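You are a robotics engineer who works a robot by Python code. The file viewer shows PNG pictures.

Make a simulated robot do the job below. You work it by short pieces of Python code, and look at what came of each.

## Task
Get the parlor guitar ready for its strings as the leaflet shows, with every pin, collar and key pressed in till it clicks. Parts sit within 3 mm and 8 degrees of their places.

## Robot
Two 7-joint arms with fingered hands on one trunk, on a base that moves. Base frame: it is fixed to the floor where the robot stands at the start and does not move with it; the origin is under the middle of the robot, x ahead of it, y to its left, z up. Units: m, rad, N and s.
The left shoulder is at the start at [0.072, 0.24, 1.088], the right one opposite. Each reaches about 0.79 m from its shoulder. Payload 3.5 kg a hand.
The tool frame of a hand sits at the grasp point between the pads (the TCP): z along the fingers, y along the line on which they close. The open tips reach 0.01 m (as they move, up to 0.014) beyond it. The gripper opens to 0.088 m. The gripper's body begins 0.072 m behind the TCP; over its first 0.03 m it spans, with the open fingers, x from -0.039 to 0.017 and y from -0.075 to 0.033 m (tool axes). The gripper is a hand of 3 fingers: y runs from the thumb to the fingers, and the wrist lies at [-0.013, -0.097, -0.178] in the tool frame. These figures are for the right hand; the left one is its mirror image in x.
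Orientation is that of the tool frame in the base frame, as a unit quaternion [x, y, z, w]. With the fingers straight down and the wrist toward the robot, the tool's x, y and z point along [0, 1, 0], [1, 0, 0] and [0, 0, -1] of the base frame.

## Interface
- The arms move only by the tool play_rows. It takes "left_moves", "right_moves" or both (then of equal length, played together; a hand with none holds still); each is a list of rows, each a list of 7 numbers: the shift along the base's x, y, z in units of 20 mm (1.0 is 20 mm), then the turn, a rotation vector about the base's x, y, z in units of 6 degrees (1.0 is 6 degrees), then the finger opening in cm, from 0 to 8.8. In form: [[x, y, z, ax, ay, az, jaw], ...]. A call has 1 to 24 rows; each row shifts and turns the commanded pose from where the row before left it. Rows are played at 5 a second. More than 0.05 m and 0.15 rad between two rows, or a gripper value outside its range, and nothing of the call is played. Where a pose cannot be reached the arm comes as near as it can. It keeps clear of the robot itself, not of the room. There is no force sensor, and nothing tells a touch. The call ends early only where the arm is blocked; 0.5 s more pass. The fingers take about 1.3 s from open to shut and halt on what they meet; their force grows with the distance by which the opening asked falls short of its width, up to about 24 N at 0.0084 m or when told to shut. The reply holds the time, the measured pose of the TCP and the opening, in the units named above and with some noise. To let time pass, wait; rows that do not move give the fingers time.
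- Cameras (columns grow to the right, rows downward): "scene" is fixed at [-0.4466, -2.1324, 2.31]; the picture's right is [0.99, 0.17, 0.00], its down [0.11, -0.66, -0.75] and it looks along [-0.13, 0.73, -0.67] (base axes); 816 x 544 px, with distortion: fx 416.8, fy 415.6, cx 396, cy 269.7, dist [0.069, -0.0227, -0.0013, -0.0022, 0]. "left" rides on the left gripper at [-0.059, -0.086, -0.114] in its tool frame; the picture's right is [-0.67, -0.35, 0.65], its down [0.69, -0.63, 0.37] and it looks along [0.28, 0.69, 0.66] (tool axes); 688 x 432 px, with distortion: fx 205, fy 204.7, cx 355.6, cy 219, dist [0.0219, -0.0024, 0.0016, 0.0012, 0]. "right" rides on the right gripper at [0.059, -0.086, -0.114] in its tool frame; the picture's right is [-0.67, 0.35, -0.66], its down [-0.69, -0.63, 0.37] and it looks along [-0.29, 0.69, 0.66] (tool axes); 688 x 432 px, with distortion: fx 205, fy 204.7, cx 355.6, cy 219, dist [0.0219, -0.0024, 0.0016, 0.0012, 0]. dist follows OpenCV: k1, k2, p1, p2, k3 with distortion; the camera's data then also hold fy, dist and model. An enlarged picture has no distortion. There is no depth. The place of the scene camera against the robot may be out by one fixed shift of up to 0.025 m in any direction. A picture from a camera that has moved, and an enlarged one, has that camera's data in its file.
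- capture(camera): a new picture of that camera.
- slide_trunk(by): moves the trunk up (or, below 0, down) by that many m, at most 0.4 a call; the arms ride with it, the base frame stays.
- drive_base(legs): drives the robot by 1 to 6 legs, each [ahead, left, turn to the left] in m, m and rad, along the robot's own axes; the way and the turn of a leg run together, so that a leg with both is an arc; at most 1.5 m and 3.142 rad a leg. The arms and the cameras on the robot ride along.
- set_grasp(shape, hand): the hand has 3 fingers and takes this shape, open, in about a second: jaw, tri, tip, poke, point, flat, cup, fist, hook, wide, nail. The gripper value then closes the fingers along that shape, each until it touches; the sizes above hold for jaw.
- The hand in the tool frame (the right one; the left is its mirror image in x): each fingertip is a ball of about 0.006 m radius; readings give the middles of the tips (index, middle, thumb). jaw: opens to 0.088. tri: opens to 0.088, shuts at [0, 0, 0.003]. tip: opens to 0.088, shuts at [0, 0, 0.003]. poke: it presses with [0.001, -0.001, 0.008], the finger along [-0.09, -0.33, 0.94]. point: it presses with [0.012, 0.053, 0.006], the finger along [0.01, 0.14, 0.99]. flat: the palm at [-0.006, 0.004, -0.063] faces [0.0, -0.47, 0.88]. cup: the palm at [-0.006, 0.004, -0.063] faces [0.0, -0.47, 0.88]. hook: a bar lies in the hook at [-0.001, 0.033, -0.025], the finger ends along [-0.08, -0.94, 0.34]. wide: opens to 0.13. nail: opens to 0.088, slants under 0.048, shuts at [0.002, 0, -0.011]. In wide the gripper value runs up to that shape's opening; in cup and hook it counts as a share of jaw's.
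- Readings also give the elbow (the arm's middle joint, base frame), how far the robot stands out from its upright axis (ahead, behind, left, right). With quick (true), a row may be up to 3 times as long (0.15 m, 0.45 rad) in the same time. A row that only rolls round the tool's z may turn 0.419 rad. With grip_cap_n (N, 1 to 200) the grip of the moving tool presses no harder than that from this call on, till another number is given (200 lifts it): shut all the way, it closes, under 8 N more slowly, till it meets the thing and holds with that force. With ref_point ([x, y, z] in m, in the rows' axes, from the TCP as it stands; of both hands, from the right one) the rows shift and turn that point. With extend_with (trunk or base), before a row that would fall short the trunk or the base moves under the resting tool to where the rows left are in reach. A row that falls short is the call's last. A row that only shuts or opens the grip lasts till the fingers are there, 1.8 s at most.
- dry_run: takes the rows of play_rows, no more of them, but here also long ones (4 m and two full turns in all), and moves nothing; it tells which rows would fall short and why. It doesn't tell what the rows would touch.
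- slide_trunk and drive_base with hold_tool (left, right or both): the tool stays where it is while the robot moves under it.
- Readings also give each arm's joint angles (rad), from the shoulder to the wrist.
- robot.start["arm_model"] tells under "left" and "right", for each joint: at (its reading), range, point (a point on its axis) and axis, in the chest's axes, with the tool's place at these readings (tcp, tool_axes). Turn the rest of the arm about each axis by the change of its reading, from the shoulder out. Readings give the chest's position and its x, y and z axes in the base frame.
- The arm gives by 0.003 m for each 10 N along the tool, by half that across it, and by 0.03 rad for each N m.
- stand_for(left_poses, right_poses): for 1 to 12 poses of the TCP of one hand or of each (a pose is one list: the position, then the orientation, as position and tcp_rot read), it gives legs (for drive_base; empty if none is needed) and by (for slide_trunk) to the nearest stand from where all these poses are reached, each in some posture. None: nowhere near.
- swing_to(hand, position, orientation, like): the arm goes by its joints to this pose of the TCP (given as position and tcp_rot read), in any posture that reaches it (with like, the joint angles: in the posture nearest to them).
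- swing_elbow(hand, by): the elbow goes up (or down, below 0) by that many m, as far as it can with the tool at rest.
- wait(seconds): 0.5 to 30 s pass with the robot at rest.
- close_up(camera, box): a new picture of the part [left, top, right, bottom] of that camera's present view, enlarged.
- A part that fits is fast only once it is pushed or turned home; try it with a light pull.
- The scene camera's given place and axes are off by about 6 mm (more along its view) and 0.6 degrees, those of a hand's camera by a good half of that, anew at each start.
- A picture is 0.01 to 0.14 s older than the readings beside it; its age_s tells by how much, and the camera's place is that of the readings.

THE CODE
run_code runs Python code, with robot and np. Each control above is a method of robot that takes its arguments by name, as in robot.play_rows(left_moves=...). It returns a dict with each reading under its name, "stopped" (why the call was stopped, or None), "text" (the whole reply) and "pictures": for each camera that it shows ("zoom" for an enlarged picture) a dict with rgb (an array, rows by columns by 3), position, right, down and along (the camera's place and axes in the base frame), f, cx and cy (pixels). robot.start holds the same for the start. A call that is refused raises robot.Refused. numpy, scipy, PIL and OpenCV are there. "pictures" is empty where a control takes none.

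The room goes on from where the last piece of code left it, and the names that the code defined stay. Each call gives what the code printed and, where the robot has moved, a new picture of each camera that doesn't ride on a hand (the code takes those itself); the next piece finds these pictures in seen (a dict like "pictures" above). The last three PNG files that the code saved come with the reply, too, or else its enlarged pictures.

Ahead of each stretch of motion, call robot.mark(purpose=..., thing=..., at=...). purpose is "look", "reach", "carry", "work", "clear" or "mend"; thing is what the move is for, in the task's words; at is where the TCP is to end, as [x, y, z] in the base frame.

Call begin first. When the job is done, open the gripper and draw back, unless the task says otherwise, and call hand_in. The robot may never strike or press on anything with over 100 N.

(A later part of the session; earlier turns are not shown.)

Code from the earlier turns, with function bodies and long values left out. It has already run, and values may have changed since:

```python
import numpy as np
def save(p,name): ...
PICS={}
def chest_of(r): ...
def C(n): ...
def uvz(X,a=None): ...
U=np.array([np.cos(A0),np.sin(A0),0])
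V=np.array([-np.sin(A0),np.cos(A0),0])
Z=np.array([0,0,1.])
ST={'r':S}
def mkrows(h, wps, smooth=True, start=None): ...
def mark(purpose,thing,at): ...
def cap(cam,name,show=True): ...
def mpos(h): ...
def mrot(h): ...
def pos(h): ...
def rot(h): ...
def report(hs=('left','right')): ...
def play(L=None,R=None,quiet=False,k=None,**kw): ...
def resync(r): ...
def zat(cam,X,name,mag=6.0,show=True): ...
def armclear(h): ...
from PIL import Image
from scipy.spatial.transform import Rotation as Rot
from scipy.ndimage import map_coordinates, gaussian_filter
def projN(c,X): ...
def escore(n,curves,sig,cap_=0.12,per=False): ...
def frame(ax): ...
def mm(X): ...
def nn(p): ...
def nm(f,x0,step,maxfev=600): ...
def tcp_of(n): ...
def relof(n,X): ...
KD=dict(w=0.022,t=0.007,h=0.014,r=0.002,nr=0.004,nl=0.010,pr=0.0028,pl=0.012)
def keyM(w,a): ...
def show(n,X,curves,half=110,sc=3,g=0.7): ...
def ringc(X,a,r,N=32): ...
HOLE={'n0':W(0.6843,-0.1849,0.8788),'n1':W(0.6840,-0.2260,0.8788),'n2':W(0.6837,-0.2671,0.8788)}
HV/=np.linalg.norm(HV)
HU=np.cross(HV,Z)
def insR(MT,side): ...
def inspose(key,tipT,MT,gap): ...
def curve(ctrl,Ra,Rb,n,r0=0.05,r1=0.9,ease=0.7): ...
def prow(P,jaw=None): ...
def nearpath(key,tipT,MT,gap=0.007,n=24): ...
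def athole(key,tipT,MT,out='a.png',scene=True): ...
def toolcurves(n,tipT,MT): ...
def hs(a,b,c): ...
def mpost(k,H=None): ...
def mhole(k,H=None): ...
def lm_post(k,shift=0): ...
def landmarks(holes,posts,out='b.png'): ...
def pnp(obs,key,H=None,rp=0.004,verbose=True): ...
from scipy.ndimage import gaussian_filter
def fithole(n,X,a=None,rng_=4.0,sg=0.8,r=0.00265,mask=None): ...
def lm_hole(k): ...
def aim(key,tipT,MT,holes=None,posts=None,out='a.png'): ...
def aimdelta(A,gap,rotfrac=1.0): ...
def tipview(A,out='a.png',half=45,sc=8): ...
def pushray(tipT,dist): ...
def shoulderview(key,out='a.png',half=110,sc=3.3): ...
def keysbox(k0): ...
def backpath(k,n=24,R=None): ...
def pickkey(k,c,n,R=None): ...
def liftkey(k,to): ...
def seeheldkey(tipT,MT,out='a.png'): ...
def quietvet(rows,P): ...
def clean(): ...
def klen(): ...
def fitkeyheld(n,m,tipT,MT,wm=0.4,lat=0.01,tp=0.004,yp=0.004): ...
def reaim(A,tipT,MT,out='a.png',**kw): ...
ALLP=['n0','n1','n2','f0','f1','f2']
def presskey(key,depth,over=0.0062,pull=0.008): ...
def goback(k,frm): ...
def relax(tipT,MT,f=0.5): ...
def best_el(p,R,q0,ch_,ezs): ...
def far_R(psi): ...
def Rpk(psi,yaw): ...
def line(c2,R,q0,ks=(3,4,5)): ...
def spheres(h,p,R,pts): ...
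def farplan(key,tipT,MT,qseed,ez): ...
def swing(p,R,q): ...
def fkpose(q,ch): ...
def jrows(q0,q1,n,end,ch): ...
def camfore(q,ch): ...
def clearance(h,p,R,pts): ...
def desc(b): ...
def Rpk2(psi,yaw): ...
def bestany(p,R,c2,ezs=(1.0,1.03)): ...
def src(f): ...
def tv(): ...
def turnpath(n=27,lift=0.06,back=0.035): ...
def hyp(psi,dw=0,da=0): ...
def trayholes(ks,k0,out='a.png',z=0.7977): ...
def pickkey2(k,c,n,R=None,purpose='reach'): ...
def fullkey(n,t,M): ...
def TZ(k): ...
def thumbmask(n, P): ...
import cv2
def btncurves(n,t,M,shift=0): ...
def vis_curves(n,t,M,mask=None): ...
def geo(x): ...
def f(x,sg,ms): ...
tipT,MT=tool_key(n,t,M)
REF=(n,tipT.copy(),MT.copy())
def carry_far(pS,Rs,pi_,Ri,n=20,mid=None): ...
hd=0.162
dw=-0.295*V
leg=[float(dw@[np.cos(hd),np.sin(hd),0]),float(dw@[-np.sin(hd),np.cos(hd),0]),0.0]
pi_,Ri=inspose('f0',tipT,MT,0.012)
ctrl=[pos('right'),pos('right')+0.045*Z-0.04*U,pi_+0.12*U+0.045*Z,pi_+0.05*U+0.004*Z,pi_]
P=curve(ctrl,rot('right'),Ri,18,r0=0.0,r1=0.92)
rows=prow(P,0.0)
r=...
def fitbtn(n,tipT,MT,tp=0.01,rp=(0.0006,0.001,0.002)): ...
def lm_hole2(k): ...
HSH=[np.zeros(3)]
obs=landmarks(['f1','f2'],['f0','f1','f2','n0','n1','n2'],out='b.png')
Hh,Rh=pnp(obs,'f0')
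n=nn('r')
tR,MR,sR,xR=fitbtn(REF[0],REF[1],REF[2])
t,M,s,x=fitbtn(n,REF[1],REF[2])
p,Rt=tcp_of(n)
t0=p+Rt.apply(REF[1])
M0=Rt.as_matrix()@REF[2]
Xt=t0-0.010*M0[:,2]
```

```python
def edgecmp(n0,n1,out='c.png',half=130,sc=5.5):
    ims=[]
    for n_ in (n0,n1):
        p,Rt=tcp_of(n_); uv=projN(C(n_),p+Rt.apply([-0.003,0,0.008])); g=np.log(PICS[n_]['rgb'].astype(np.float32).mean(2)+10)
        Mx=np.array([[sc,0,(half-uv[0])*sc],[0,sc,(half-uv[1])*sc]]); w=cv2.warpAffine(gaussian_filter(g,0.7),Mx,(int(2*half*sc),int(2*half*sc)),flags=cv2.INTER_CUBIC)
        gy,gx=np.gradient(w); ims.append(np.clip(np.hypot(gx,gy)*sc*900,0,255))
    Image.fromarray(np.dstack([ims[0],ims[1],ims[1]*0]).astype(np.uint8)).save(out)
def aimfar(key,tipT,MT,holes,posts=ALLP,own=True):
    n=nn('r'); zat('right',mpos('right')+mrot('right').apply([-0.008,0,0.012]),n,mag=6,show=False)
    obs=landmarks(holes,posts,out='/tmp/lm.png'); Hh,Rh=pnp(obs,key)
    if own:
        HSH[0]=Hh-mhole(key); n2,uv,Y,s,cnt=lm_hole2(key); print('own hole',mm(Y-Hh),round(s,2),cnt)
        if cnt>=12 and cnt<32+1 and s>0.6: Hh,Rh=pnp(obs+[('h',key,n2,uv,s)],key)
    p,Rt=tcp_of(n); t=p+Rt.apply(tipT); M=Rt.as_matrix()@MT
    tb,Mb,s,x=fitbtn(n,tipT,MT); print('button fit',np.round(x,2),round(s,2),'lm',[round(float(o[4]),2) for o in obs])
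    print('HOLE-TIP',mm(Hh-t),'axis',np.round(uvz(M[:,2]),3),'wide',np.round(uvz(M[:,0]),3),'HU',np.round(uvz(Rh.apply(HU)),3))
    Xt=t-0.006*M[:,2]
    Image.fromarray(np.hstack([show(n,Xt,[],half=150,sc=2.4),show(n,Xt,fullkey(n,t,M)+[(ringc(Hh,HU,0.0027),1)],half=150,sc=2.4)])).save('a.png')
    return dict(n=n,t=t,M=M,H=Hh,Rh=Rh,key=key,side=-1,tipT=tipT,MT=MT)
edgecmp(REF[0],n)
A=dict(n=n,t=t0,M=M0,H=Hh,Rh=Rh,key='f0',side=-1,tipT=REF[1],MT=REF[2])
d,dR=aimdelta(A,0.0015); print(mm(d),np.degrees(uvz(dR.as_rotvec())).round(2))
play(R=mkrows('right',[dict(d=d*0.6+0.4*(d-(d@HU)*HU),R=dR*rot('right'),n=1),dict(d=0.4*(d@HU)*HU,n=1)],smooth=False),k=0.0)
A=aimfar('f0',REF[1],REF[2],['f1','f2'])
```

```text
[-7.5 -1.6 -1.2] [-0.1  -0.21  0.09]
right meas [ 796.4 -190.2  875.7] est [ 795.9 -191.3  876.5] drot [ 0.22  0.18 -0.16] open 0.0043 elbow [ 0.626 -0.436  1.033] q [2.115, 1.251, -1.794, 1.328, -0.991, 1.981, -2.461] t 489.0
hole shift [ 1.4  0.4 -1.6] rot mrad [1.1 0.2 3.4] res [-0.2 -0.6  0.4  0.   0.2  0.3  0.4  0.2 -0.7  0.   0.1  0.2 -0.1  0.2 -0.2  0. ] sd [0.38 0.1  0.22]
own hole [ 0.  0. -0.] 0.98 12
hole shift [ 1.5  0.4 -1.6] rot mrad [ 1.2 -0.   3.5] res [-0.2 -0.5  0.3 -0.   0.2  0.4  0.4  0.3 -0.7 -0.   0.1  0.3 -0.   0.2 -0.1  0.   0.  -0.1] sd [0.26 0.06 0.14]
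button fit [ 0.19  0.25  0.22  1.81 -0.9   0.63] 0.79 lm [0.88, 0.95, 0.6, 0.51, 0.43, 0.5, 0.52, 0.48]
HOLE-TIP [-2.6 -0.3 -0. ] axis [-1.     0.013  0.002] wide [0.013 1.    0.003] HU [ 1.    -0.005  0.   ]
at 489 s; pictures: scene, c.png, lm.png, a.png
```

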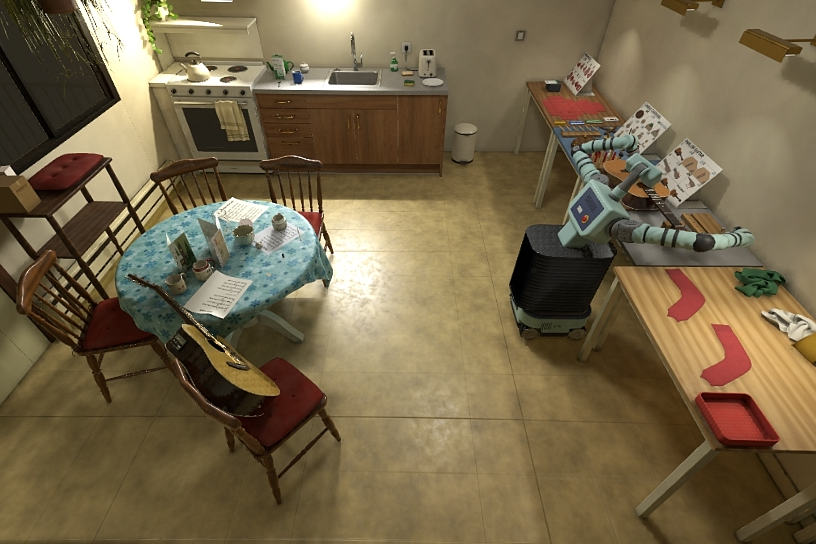

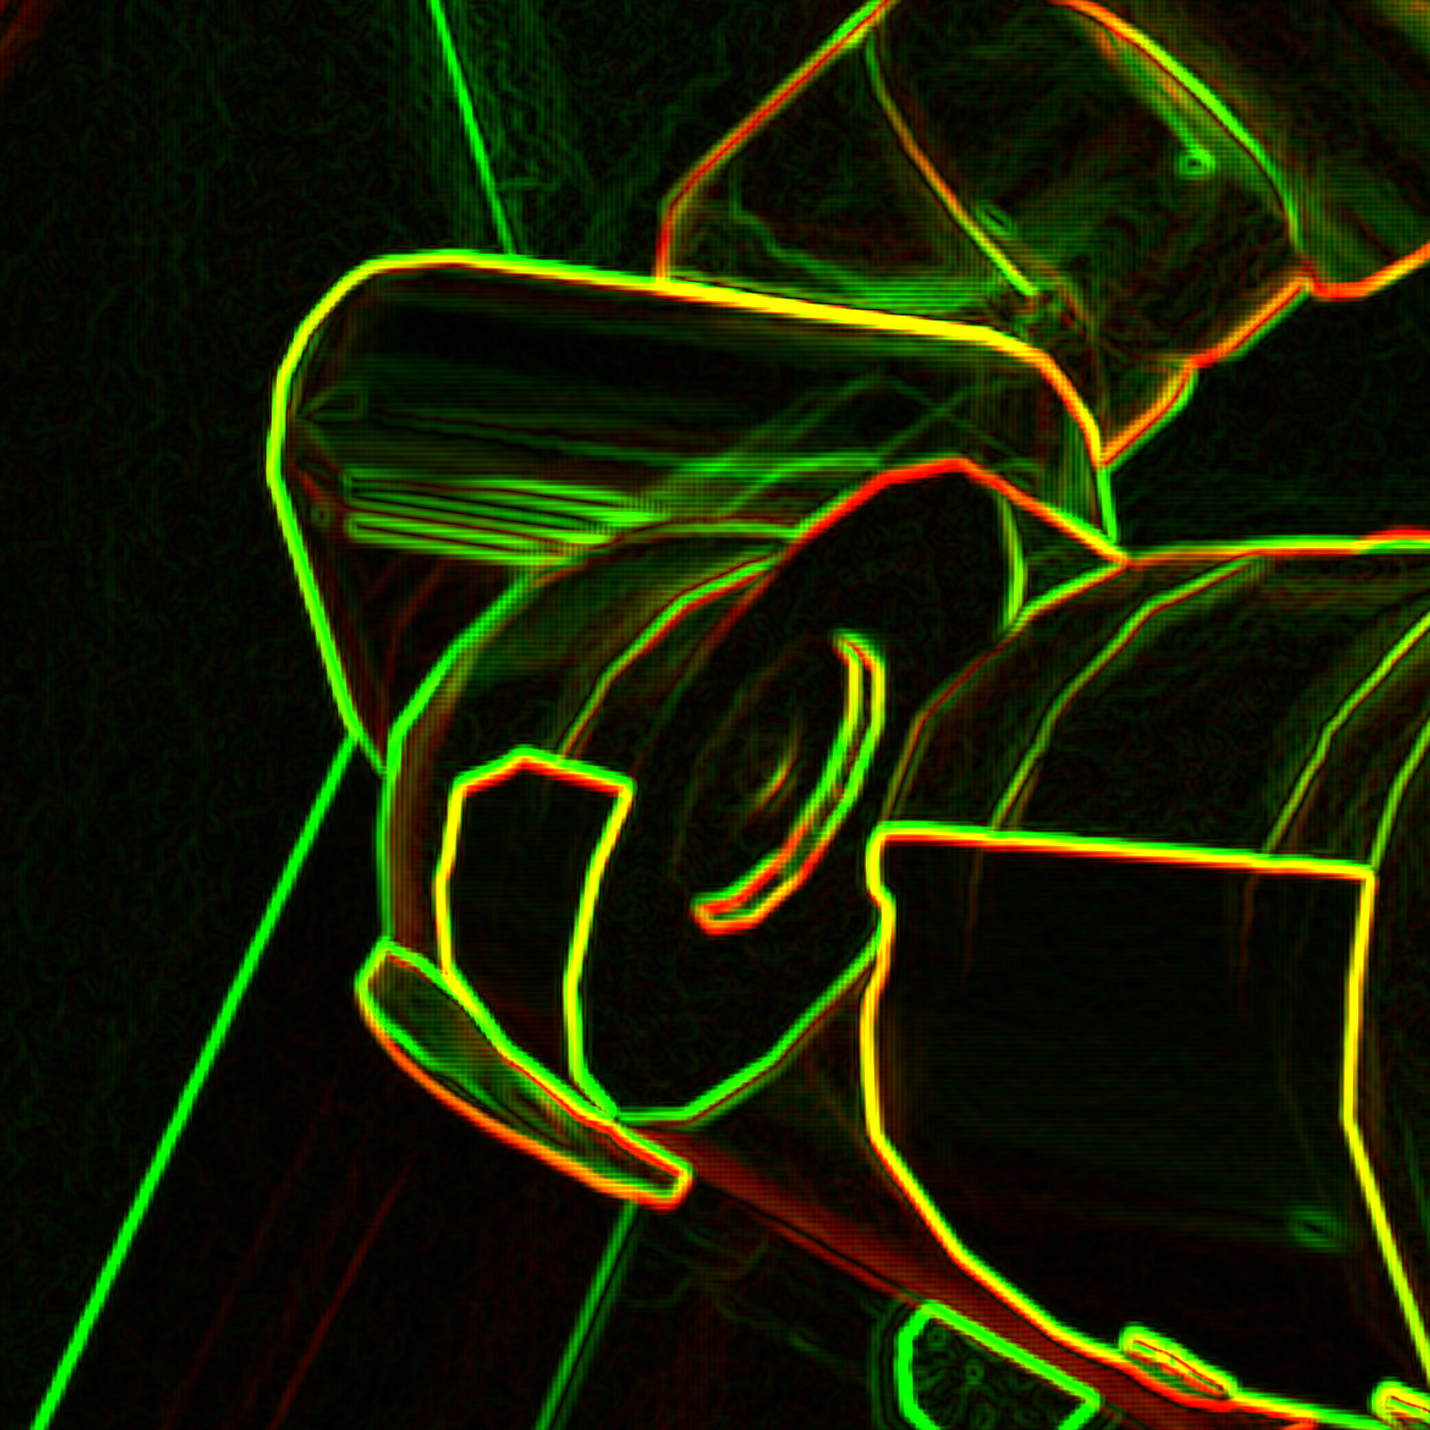

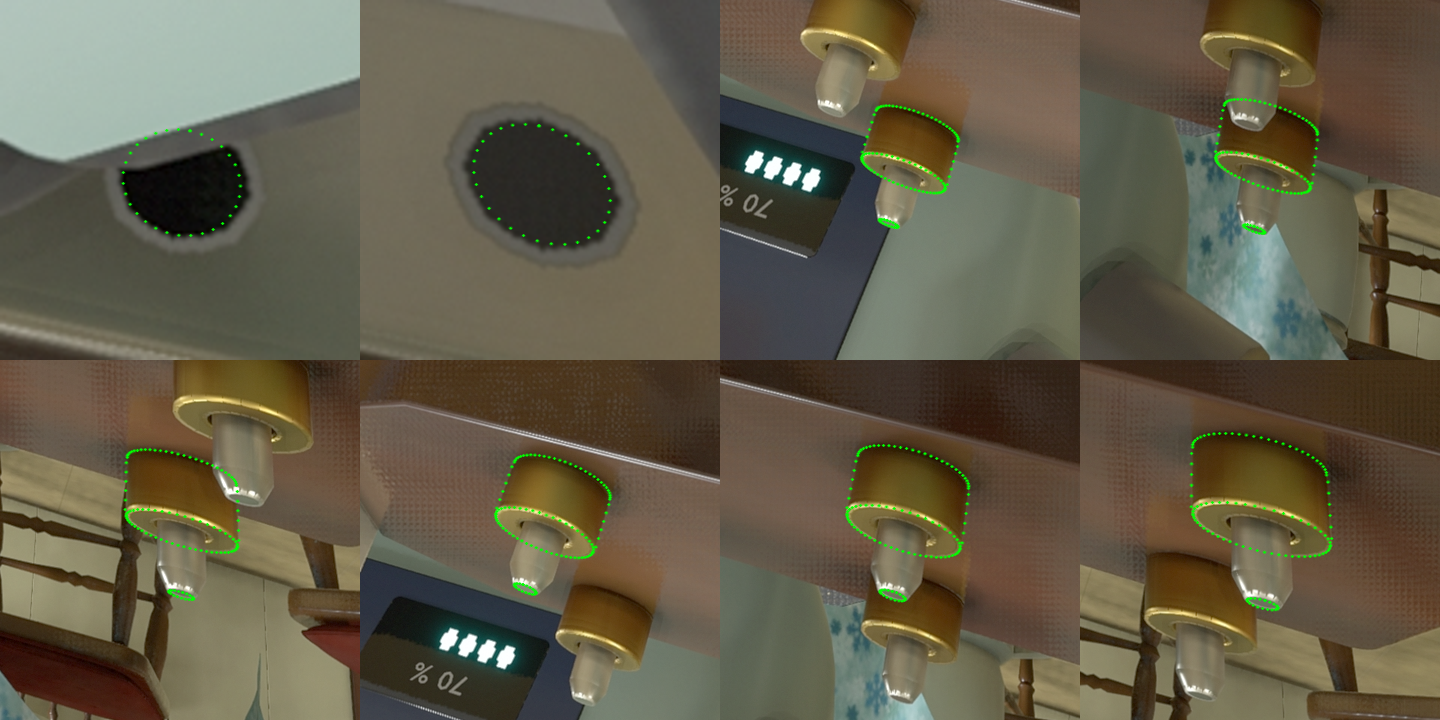

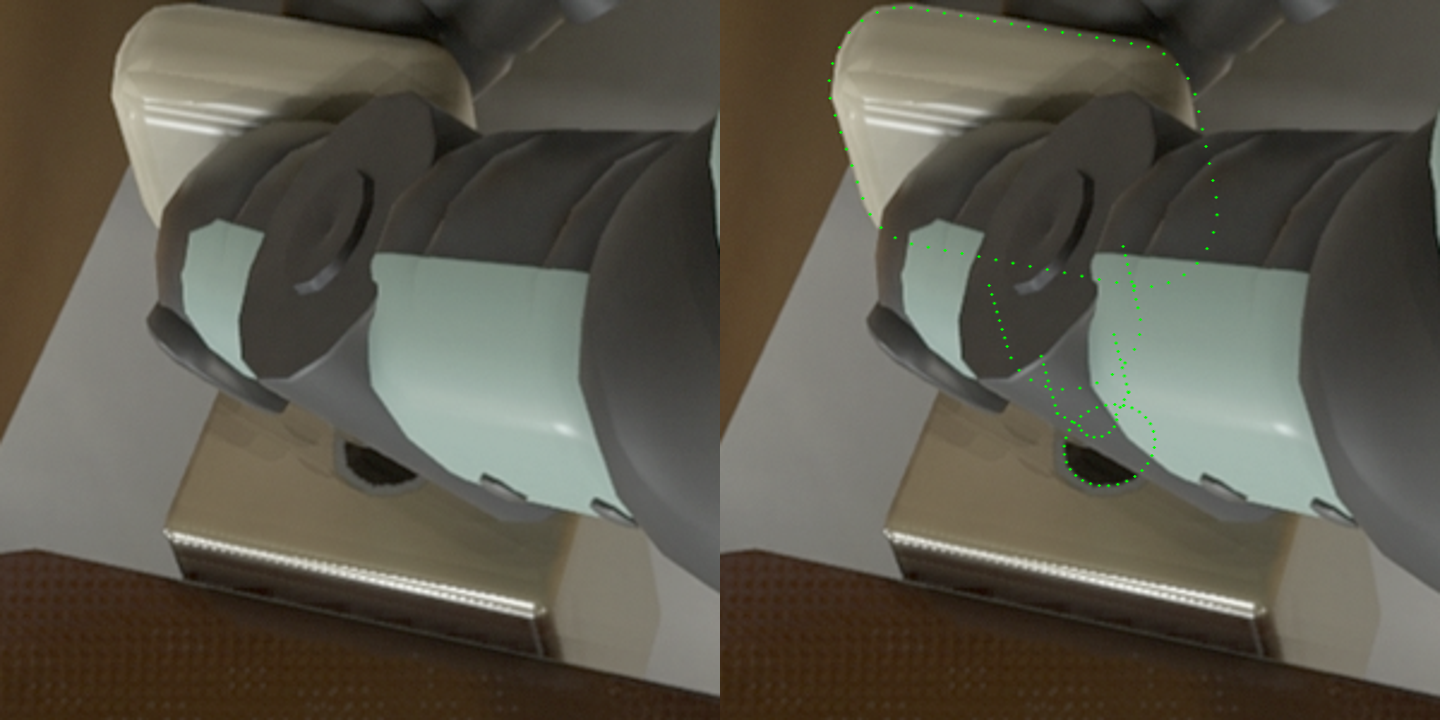

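```python
n_prev=A['n']
play(R=mkrows('right',[dict(d=-0.0002*V-0.0018*HU,n=1),dict(d=-0.0040*HU,n=2)],smooth=False),k=0.0); print(ST['r']['right_fingertips'])
A=aimfar('f0',REF[1],REF[2],['f2'],own=False); edgecmp(n_prev,A['n'],half=130,sc=3.5)
```

```text
right meas [ 790.9 -190.9  876.2] est [ 790.1 -191.5  876.5] drot [ 0.2   0.26 -0.08] open 0.0043 elbow [ 0.626 -0.439  1.033] q [2.115, 1.269, -1.791, 1.361, -0.988, 1.963, -2.442] t 489.9
[[0.002, 0.0073, 0.0031], [-0.0074, -0.0019, -0.0483], [0.0, -0.0082, 0.0017]]
hole shift [ 1.5 -1.7 -1.8] rot mrad [1.  1.  3.1] res [ 0.5 -0.3  0.1  0.6  0.1  0.3 -0.6 -0.2 -0.  -0.2 -0.1 -0.  -0.2 -0. ] sd [0.4  0.13 0.23]
button fit [ 0.23  0.39  0.4   1.6  -1.43  0.6 ] 0.75 lm [0.94, 0.59, 0.5, 0.45, 0.51, 0.52, 0.48]
HOLE-TIP [ 3.  -0.1 -0.1] axis [-1.     0.011  0.004] wide [0.011 1.    0.001] HU [ 1.    -0.005 -0.001]
at 490 s; pictures: scene, lm.png, a.png, c.png
```

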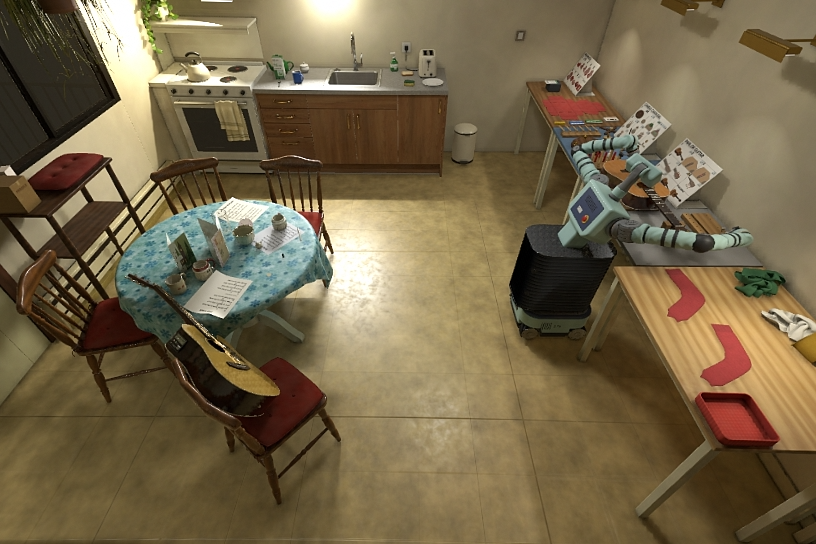

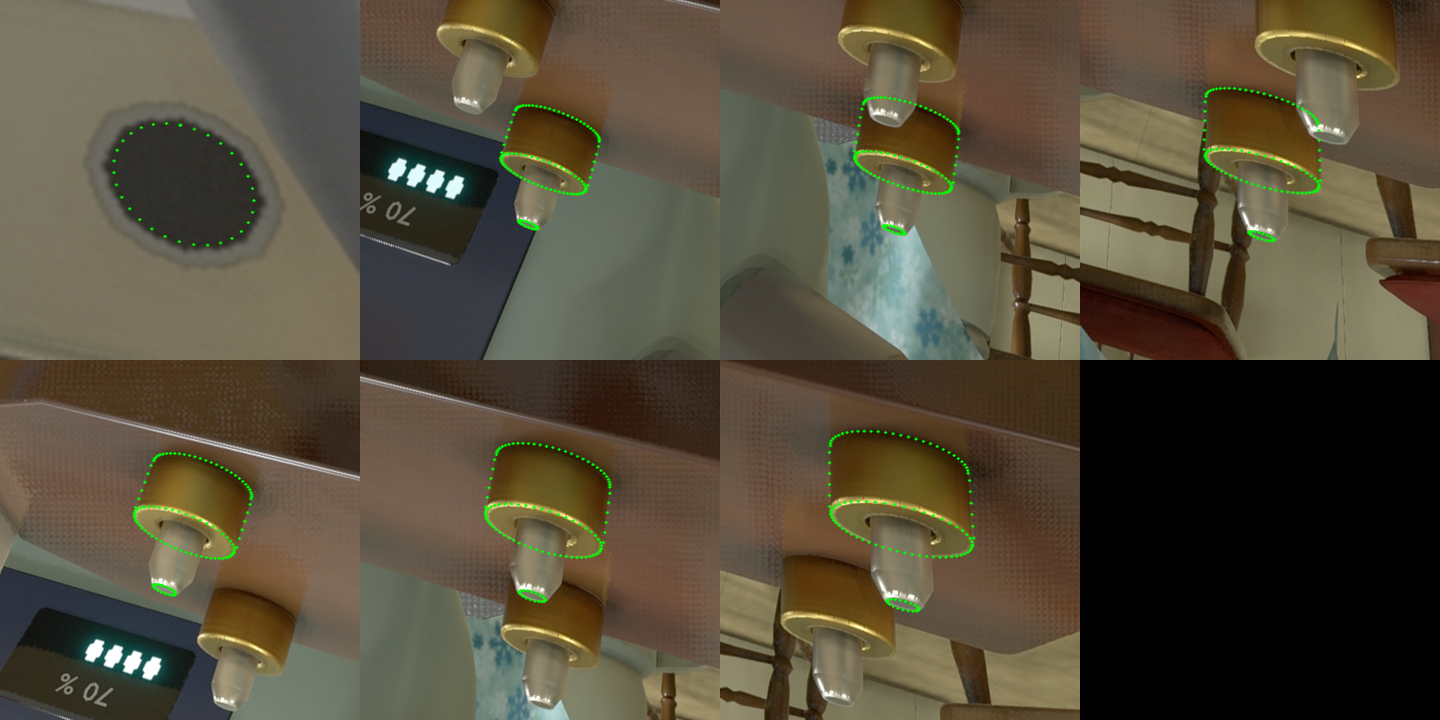

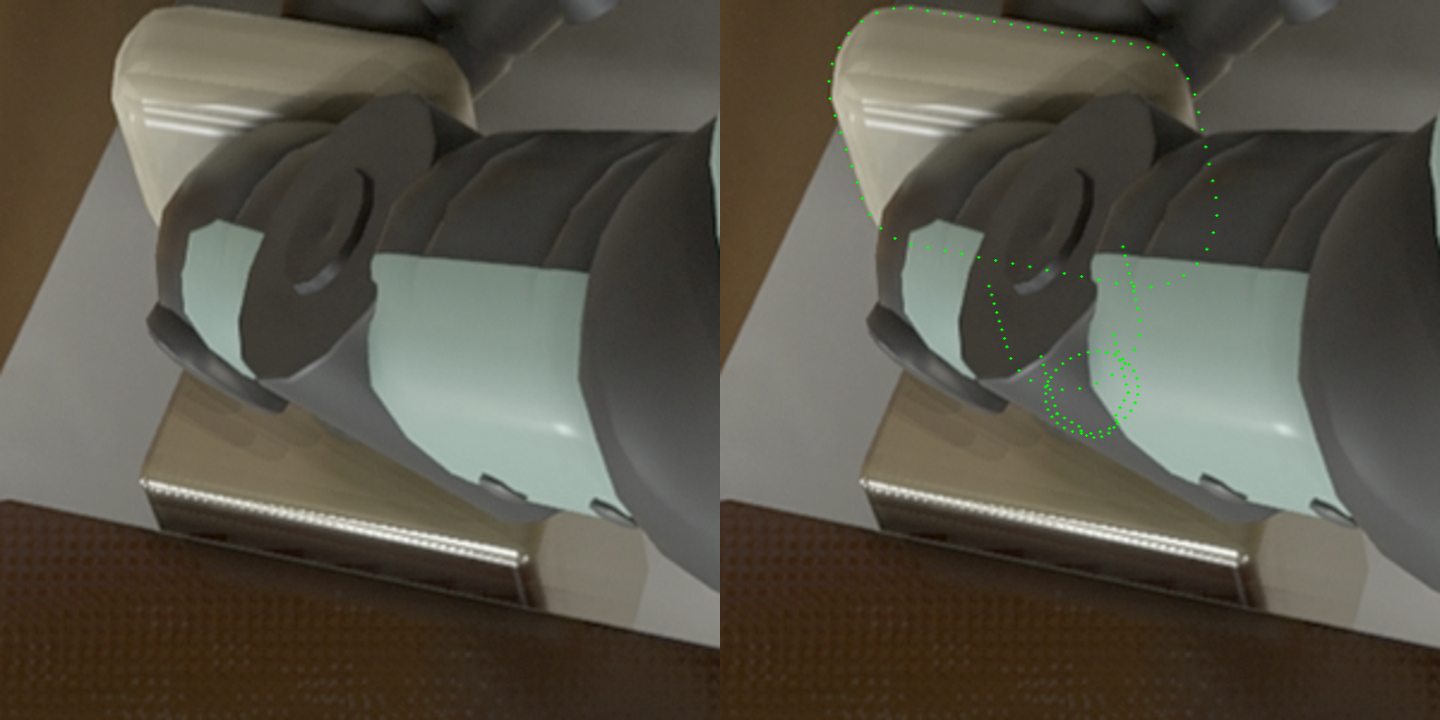

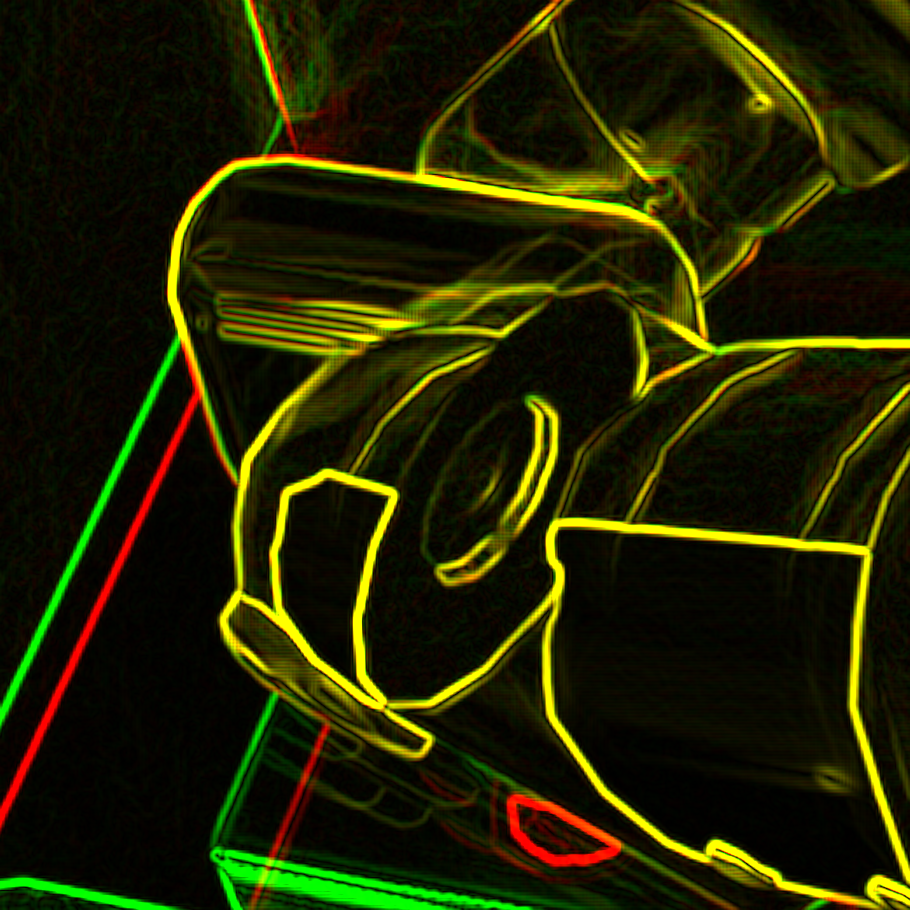

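```python
def depthfit(key,holes,posts=ALLP,mask=True,d0=9.1):
    n=nn('r'); zat('right',HOLE[key]+0.022*HU,n,mag=6,show=False)
    obs=landmarks(holes,posts,out='/tmp/lm.png'); Hh,Rh=pnp(obs,key,verbose=False); a=-Rh.apply(HU); M0=keyM(Rh.apply(HV),a)
    def geo(x):
        M=Rot.from_rotvec(M0@np.array([x[2]*0.01,x[3]*0.01,x[1]*0.03])).as_matrix()@M0; return Hh+1e-3*x[0]*a,M
    def cvs(x,ms=None):
        t,M=geo(x)
        if mask: return vis_curves(n,t,M,ms)
        return [(btncurves(n,t,M),1.0)],None
    def f(x,sg,ms): return -escore(n,cvs(x,ms)[0],sg,0.3)+0.002*x[1]**2+0.02*(x[2]**2+x[3]**2)
    x=np.array([min((f(np.array([d,0,0,0.]),2.5,None),d) for d in np.arange(0,12,0.5))[1],0,0,0.])
    for sg in (2.5,1.3):
        ms=cvs(x)[1]; x,s=nm(lambda x:f(x,sg,ms),x,[.3]*4)
    t,M=geo(x); print(key,'depth %.2f mm roll %.1f deg'%(x[0],np.degrees(x[1]*0.03)),np.round(x[2:],2),'score',round(s,2),'tool centre',np.round(relof(n,t-klen()*M[:,2])*1000,1),'lm',[round(float(o[4]),2) for o in obs])
    return show(n,t-0.018*M[:,2],fullkey(n,t,M),half=150,sc=2.4)
def pressfar(key,depth,holes,over=0.0062,pull=0.0088):
    a=-HU; rem=KD['pl']-depth
    mark('work','key',pos('right')+rem*a)
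    play(R=mkrows('right',[dict(d=(rem-0.001)*a,n=2),dict(d=(over+0.001)*a,n=3),dict(d=0*a,n=1)],smooth=False),k=0.0,grip_cap_n=14); print(ST['r']['right_fingertips'])
    im1=depthfit(key,holes)
    play(R=mkrows('right',[dict(d=-0.5*pull*a,n=1),dict(d=-0.5*pull*a,n=2)],smooth=False),k=0.0,grip_cap_n=5); print(ST['r']['right_fingertips'])
    im2=depthfit(key,holes)
    Image.fromarray(np.hstack([im1,im2])).save('a.png')
_=depthfit('f0',['f2'])
pressfar('f0',0.003,['f2'])
```

```text
f0 depth 2.77 mm roll 0.1 deg [0.57 0.2 ] score 0.71 tool centre [ 1.  -0.1  3.8] lm [0.94, 0.59, 0.5, 0.45, 0.5, 0.51, 0.48]
right meas [ 782.6 -191.2  876.6] est [ 777.8 -191.4  876.5] drot [ 0.22  0.18 -0.16] open 0.0035 elbow [ 0.615 -0.449  1.034] q [2.117, 1.309, -1.782, 1.426, -0.979, 1.929, -2.407] t 491.2
[[0.0009, 0.0059, 0.0022], [-0.0074, -0.0019, -0.0483], [0.0017, -0.0081, 0.0012]]
f0 depth 7.68 mm roll -0.9 deg [0.17 1.12] score 0.44 tool centre [1.9 0.3 4.1] lm [0.47, 0.6, 0.49, 0.43, 0.51, 0.5, 0.47]
right meas [ 786.8 -192.4  877.7] est [ 786.6 -191.5  876.5] drot [ 0.2   0.26 -0.08] open 0.0034 elbow [ 0.622 -0.443  1.03 ] q [2.112, 1.283, -1.78, 1.386, -0.988, 1.953, -2.428] t 492.3
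[[0.0013, 0.0068, 0.0025], [-0.0074, -0.0019, -0.0483], [-0.001, -0.008, 0.0016]]
f0 depth 9.10 mm roll -0.6 deg [0.01 0.15] score 0.43 tool centre [-0.9  0.9  5.4] lm [0.73, 0.6, 0.5, 0.46, 0.51, 0.51, 0.46]
at 492 s; pictures: scene, lm.png, a.png
```

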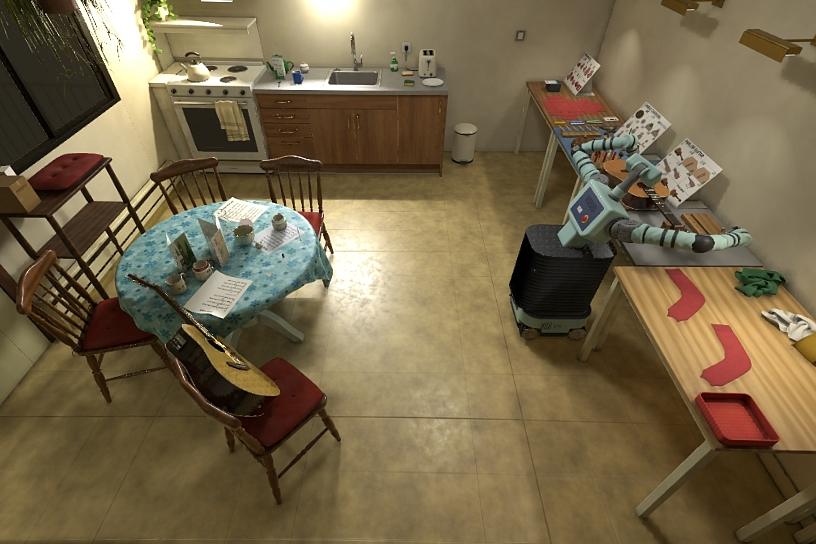

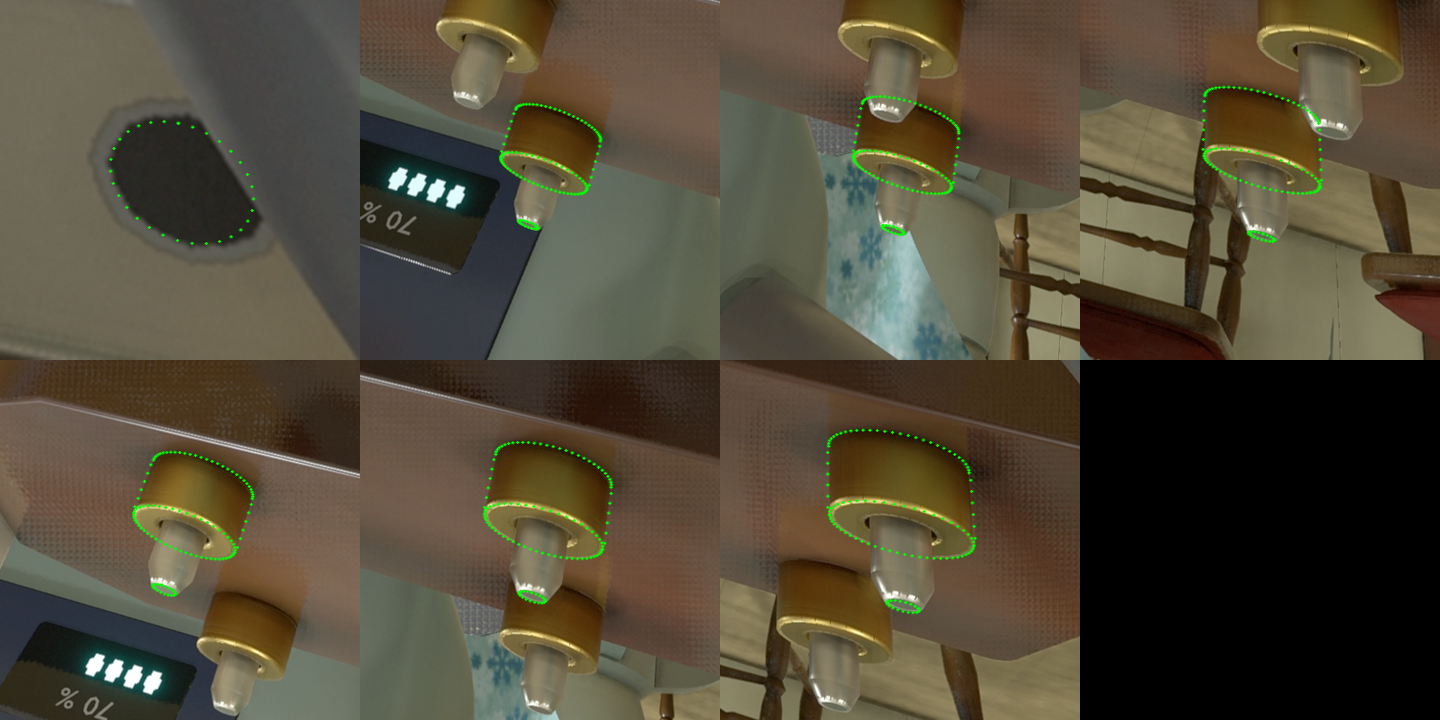

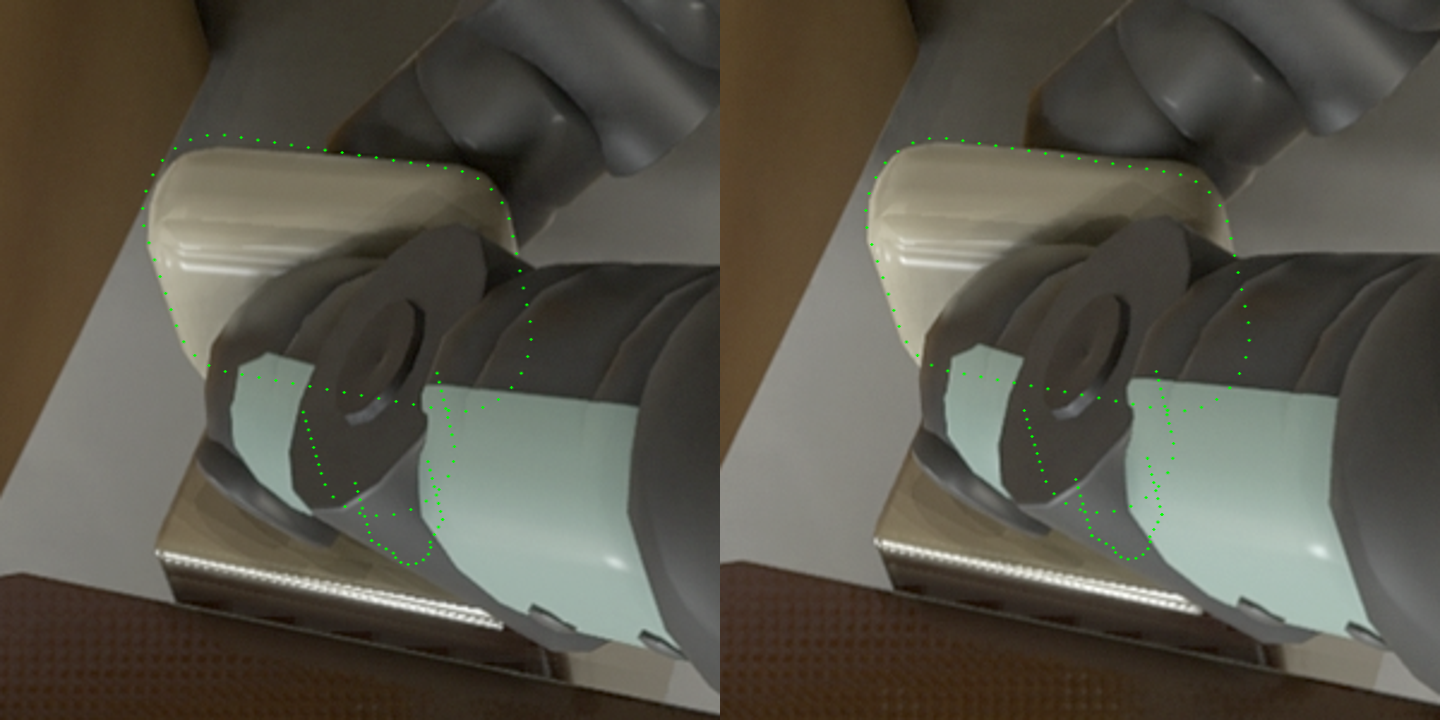

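```python
def depthfit(key,holes,posts=ALLP,mask=True,ret=False):
    n=nn('r'); zat('right',HOLE[key]+0.022*HU,n,mag=6,show=False)
    obs=landmarks(holes,posts,out='/tmp/lm.jpg'); obs=[o for o in obs if o[0]=='p' or o[4]>0.85]; Hh,Rh=pnp(obs,key,verbose=False); a=-Rh.apply(HU); M0=keyM(Rh.apply(HV),a)
    def geo(x):
        M=Rot.from_rotvec(M0@np.array([x[2]*0.01,x[3]*0.01,x[1]*0.03])).as_matrix()@M0; return Hh+1e-3*x[0]*a,M
    def cvs(x,ms=None):
        t,M=geo(x)
        if mask: return vis_curves(n,t,M,ms)
        return [(btncurves(n,t,M),1.0)],None
    def f(x,sg,ms): return -escore(n,cvs(x,ms)[0],sg,0.3)+0.0003*x[1]**2+0.01*(x[2]**2+x[3]**2)
    ms=cvs(np.array([9.,0,0,0]))[1]
    st=sorted((f(np.array([d,r_,0,0.]),2.5,ms),d,r_) for d in np.arange(4,12,0.5) for r_ in np.arange(-5,5.1,1))[:3]; res=[]
    for _,d,r_ in st:
        x=np.array([d,r_,0,0.])
        for sg in (2.5,1.3): x,s=nm(lambda x:f(x,sg,ms),x,[.3]*4)
        res.append((s,x))
    s,x=max(res,key=lambda a:a[0])
    t,M=geo(x); print(key,'depth %.2f mm roll %.1f deg'%(x[0],np.degrees(x[1]*0.03)),np.round(x[2:],2),'score',round(s,2),'wide',np.round(uvz(M[:,0]),3),'tool centre',np.round(relof(n,t-klen()*M[:,2])*1000,1),'lm',[round(float(o[4]),2) for o in obs])
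    return show(n,t-0.018*M[:,2],fullkey(n,t,M),half=150,sc=2.4)
Image.fromarray(depthfit('f0',['f2'])).save('a.png')
```

```text
f0 depth 8.82 mm roll -5.2 deg [-0.28 -0.62] score 0.45 wide [0.002 0.996 0.091] tool centre [-0.5  0.7  5.1] lm [0.6, 0.5, 0.46, 0.51, 0.5, 0.46]
at 492 s; pictures: a.png
```

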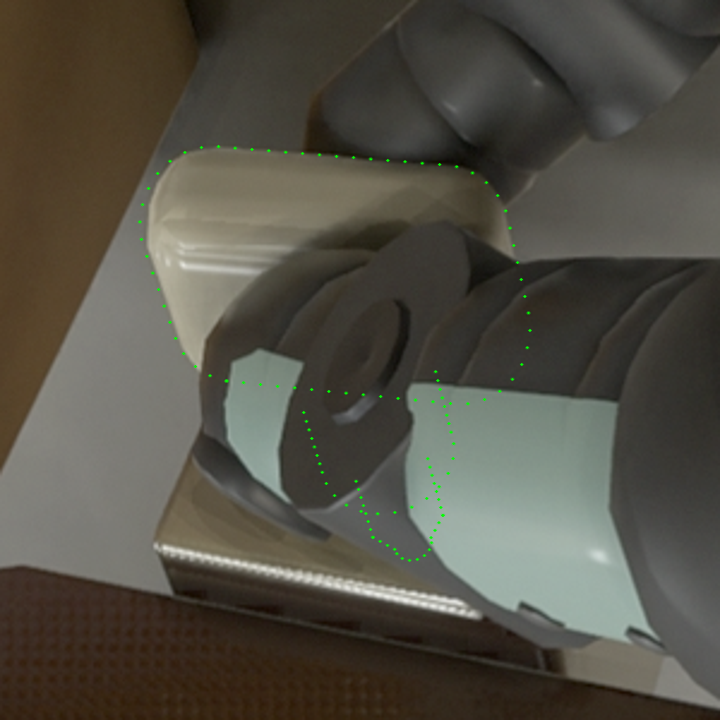

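```python
l=nn('l'); zat('left',HOLE['f0']-0.03*HU,l,mag=6,show=False); save(PICS[l],'b.png')
def seated(k,roll=0):
    a=(1 if k[0]=='n' else -1)*HU; M=keyM(np.cos(np.radians(roll))*HV+np.sin(np.radians(roll))*Z,a); return HOLE[k]+KD['pl']*a,M
Image.fromarray(np.hstack([show(l,HOLE['f0']+0.02*HU,[],half=60,sc=6),show(l,HOLE['n1']-0.02*HU,sum([[(btncurves(l,*seated(k)),1)] for k in ('n0','n1','n2')],[]),half=90,sc=4)])).save('a.png')
```

```text
at 492 s; pictures: b.png, a.png
```

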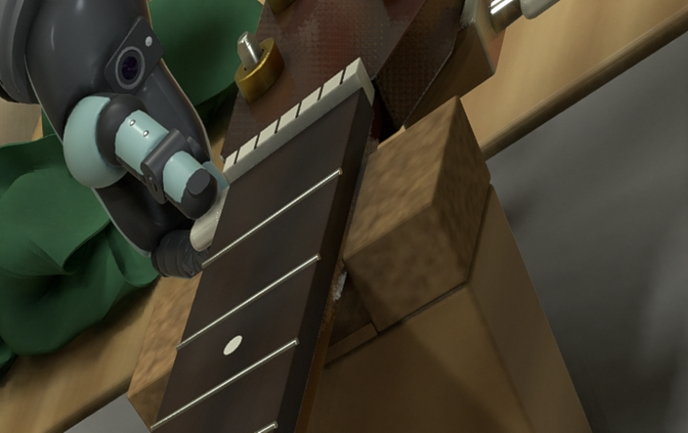

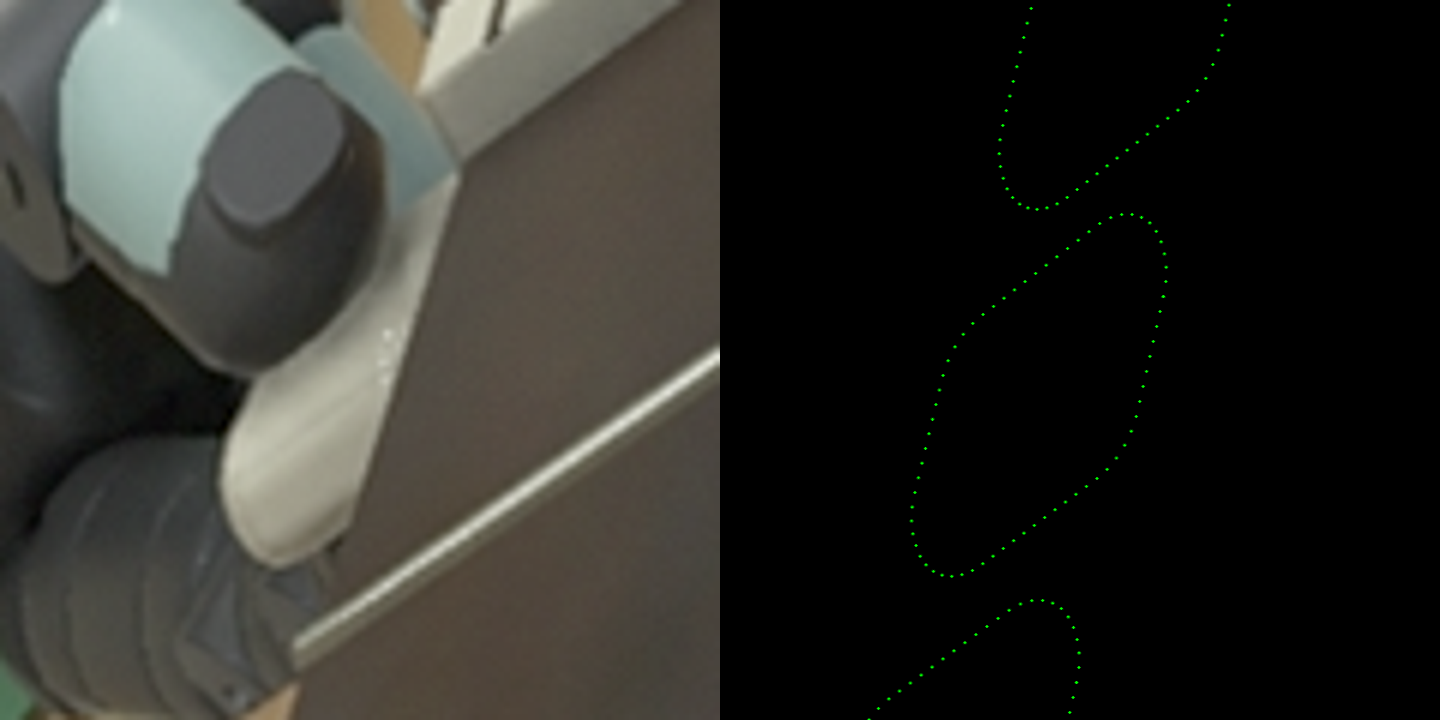

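```python
l=nn('l'); zat('left',HOLE['n1']-0.018*HU,l,mag=6,show=False)
def fitseated(l,k,mask=None,sg0=2.5,cap_=0.3):
    o=np.array(C(l)['position']); d=HOLE[k]-o; d/=np.linalg.norm(d); e1,e2=frame(d)
    def cv(x):
        t,M=seated(k,x[2]*2); return [(btncurves(l,t+1e-3*(x[0]*e1+x[1]*e2+x[3]*5*d),M),1)]
    f=lambda x,sg:-escore(l,cv(x),sg,cap_)+0.0005*x[3]**2
    g=np.arange(-4,4.1,0.7); st=min((f([a,b,0,0],sg0),a,b) for a in g for b in g); res=[]
    for r0 in (-3,0,3):
        x=[st[1],st[2],r0,0]
        for sg in (2,1.0): x,s=nm(lambda x:f(x,sg),x,[.3,.3,.5,.3])
        res.append((s,x))
    s,x=max(res,key=lambda a:a[0]); print(k,'roll %.1f'%(x[2]*2),np.round(x,2),round(s,2)); return cv(x)
cv=sum([fitseated(l,k) for k in ('n0','n1','n2')],[])
Image.fromarray(np.hstack([show(l,HOLE['n1']-0.018*HU,[],half=150,sc=2.4),show(l,HOLE['n1']-0.018*HU,cv,half=150,sc=2.4)])).save('a.png')
```

```text
n0 roll 23.9 [-0.41  3.27 11.95  0.55] 0.22
n1 roll -6.0 [-4. -4. -3.  0.] -0.0
n2 roll -6.0 [-4. -4. -3.  0.] -0.0
at 492 s; pictures: a.png
```

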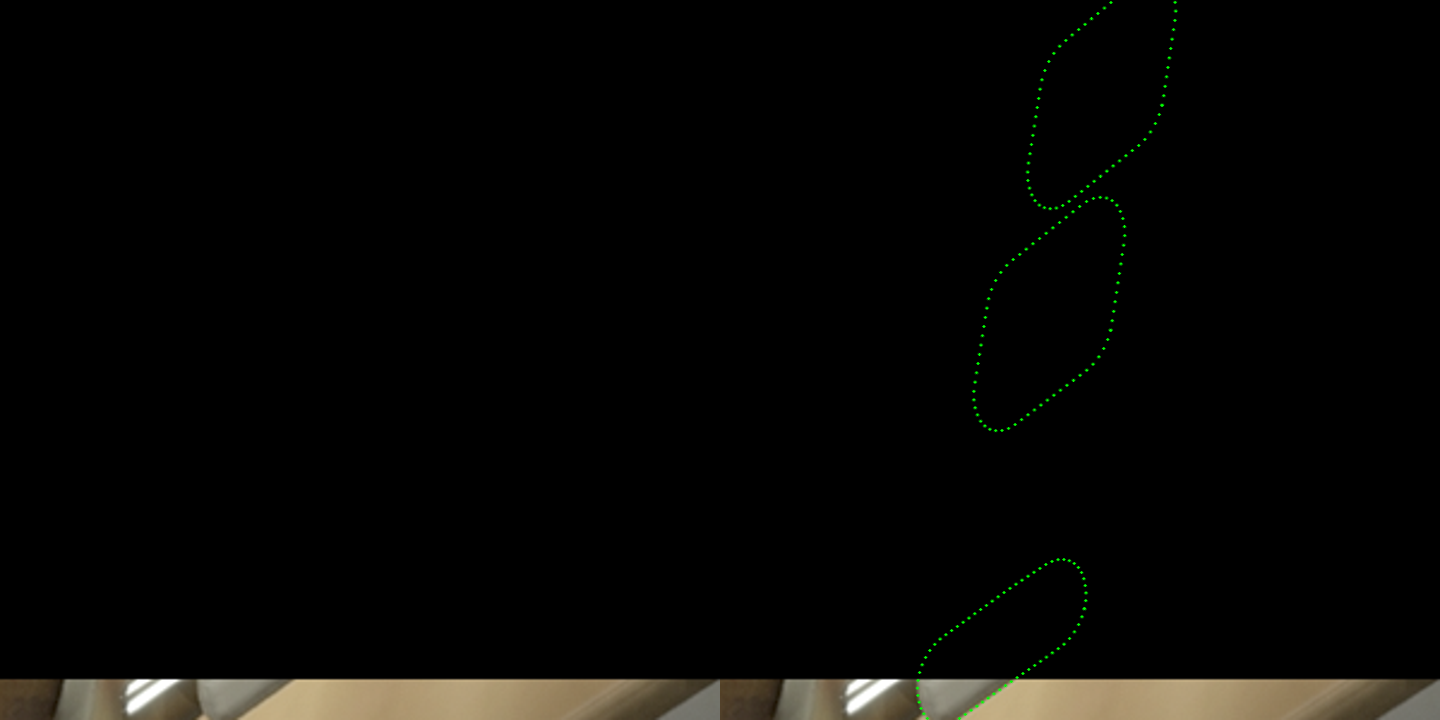

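```python
def edgedir(n,t,M,span=0.0052,off=None):
    # straight silhouette edge of the button's outer end; returns plane normal through the camera
    c=t-klen()*M[:,2]; o=np.array(C(n)['position']); r=KD['r']
    ax=c-(KD['h']/2-r)*M[:,2]; nrm=np.cross(M[:,0],ax-o); nrm/=np.linalg.norm(nrm); nrm*=-np.sign(nrm@M[:,2])
    G=gaussian_filter(PICS[n]['rgb'].astype(float).mean(2),0.8); pts=[]
    for s in np.linspace(-span,span,21):
        q=np.linspace(-0.0012,0.0012,97); P=ax+s*M[:,0]+(r+q)[:,None]*nrm; uv=projN(C(n),P); v=map_coordinates(G,[uv[:,1],uv[:,0]],order=3); g=-np.gradient(v); i=np.argmax(g)
        sl=slice(max(0,i-6),i+7); w=np.clip(g[sl]-0.4*g[i],0,None); pts.append((s,(q[sl]*w).sum()/w.sum()))
    pts=np.array(pts); k,b=np.polyfit(pts[:,0],pts[:,1],1); res=pts[:,1]-k*pts[:,0]-b
    e=M[:,0]+k*nrm; N=np.cross(e,ax+(r+b)*nrm-o); w=np.cross(N,M[:,2]); w/=np.linalg.norm(w); w*=np.sign(w@V)
    return np.degrees(np.arcsin(w[2])),b*1000,res.std()*1000
n=nn('r'); zat('right',HOLE['f0']+0.026*HU,n,mag=6,show=False)
p,Rt=tcp_of(n); M=keyM(np.cos(0.09)*HV+np.sin(0.09)*Z,-HU); t=p+Rt.apply([-0.0005,0.0007,0.0051])+klen()*M[:,2]
print('now',edgedir(n,t,M))
print('before press',edgedir(A['n'],A['t'],A['M']), np.round(uvz(A['M'][:,0]),3))
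edgecmp(A['n'],n,half=130,sc=4)
```

```text
now (np.float64(4.453879489142322), np.float64(0.15153396750312298), np.float64(0.03300764167827425))
before press (np.float64(0.6621856901524504), np.float64(0.37770922966282217), np.float64(0.013291699644820817)) [0.011 1.    0.001]
at 492 s; pictures: c.png
```

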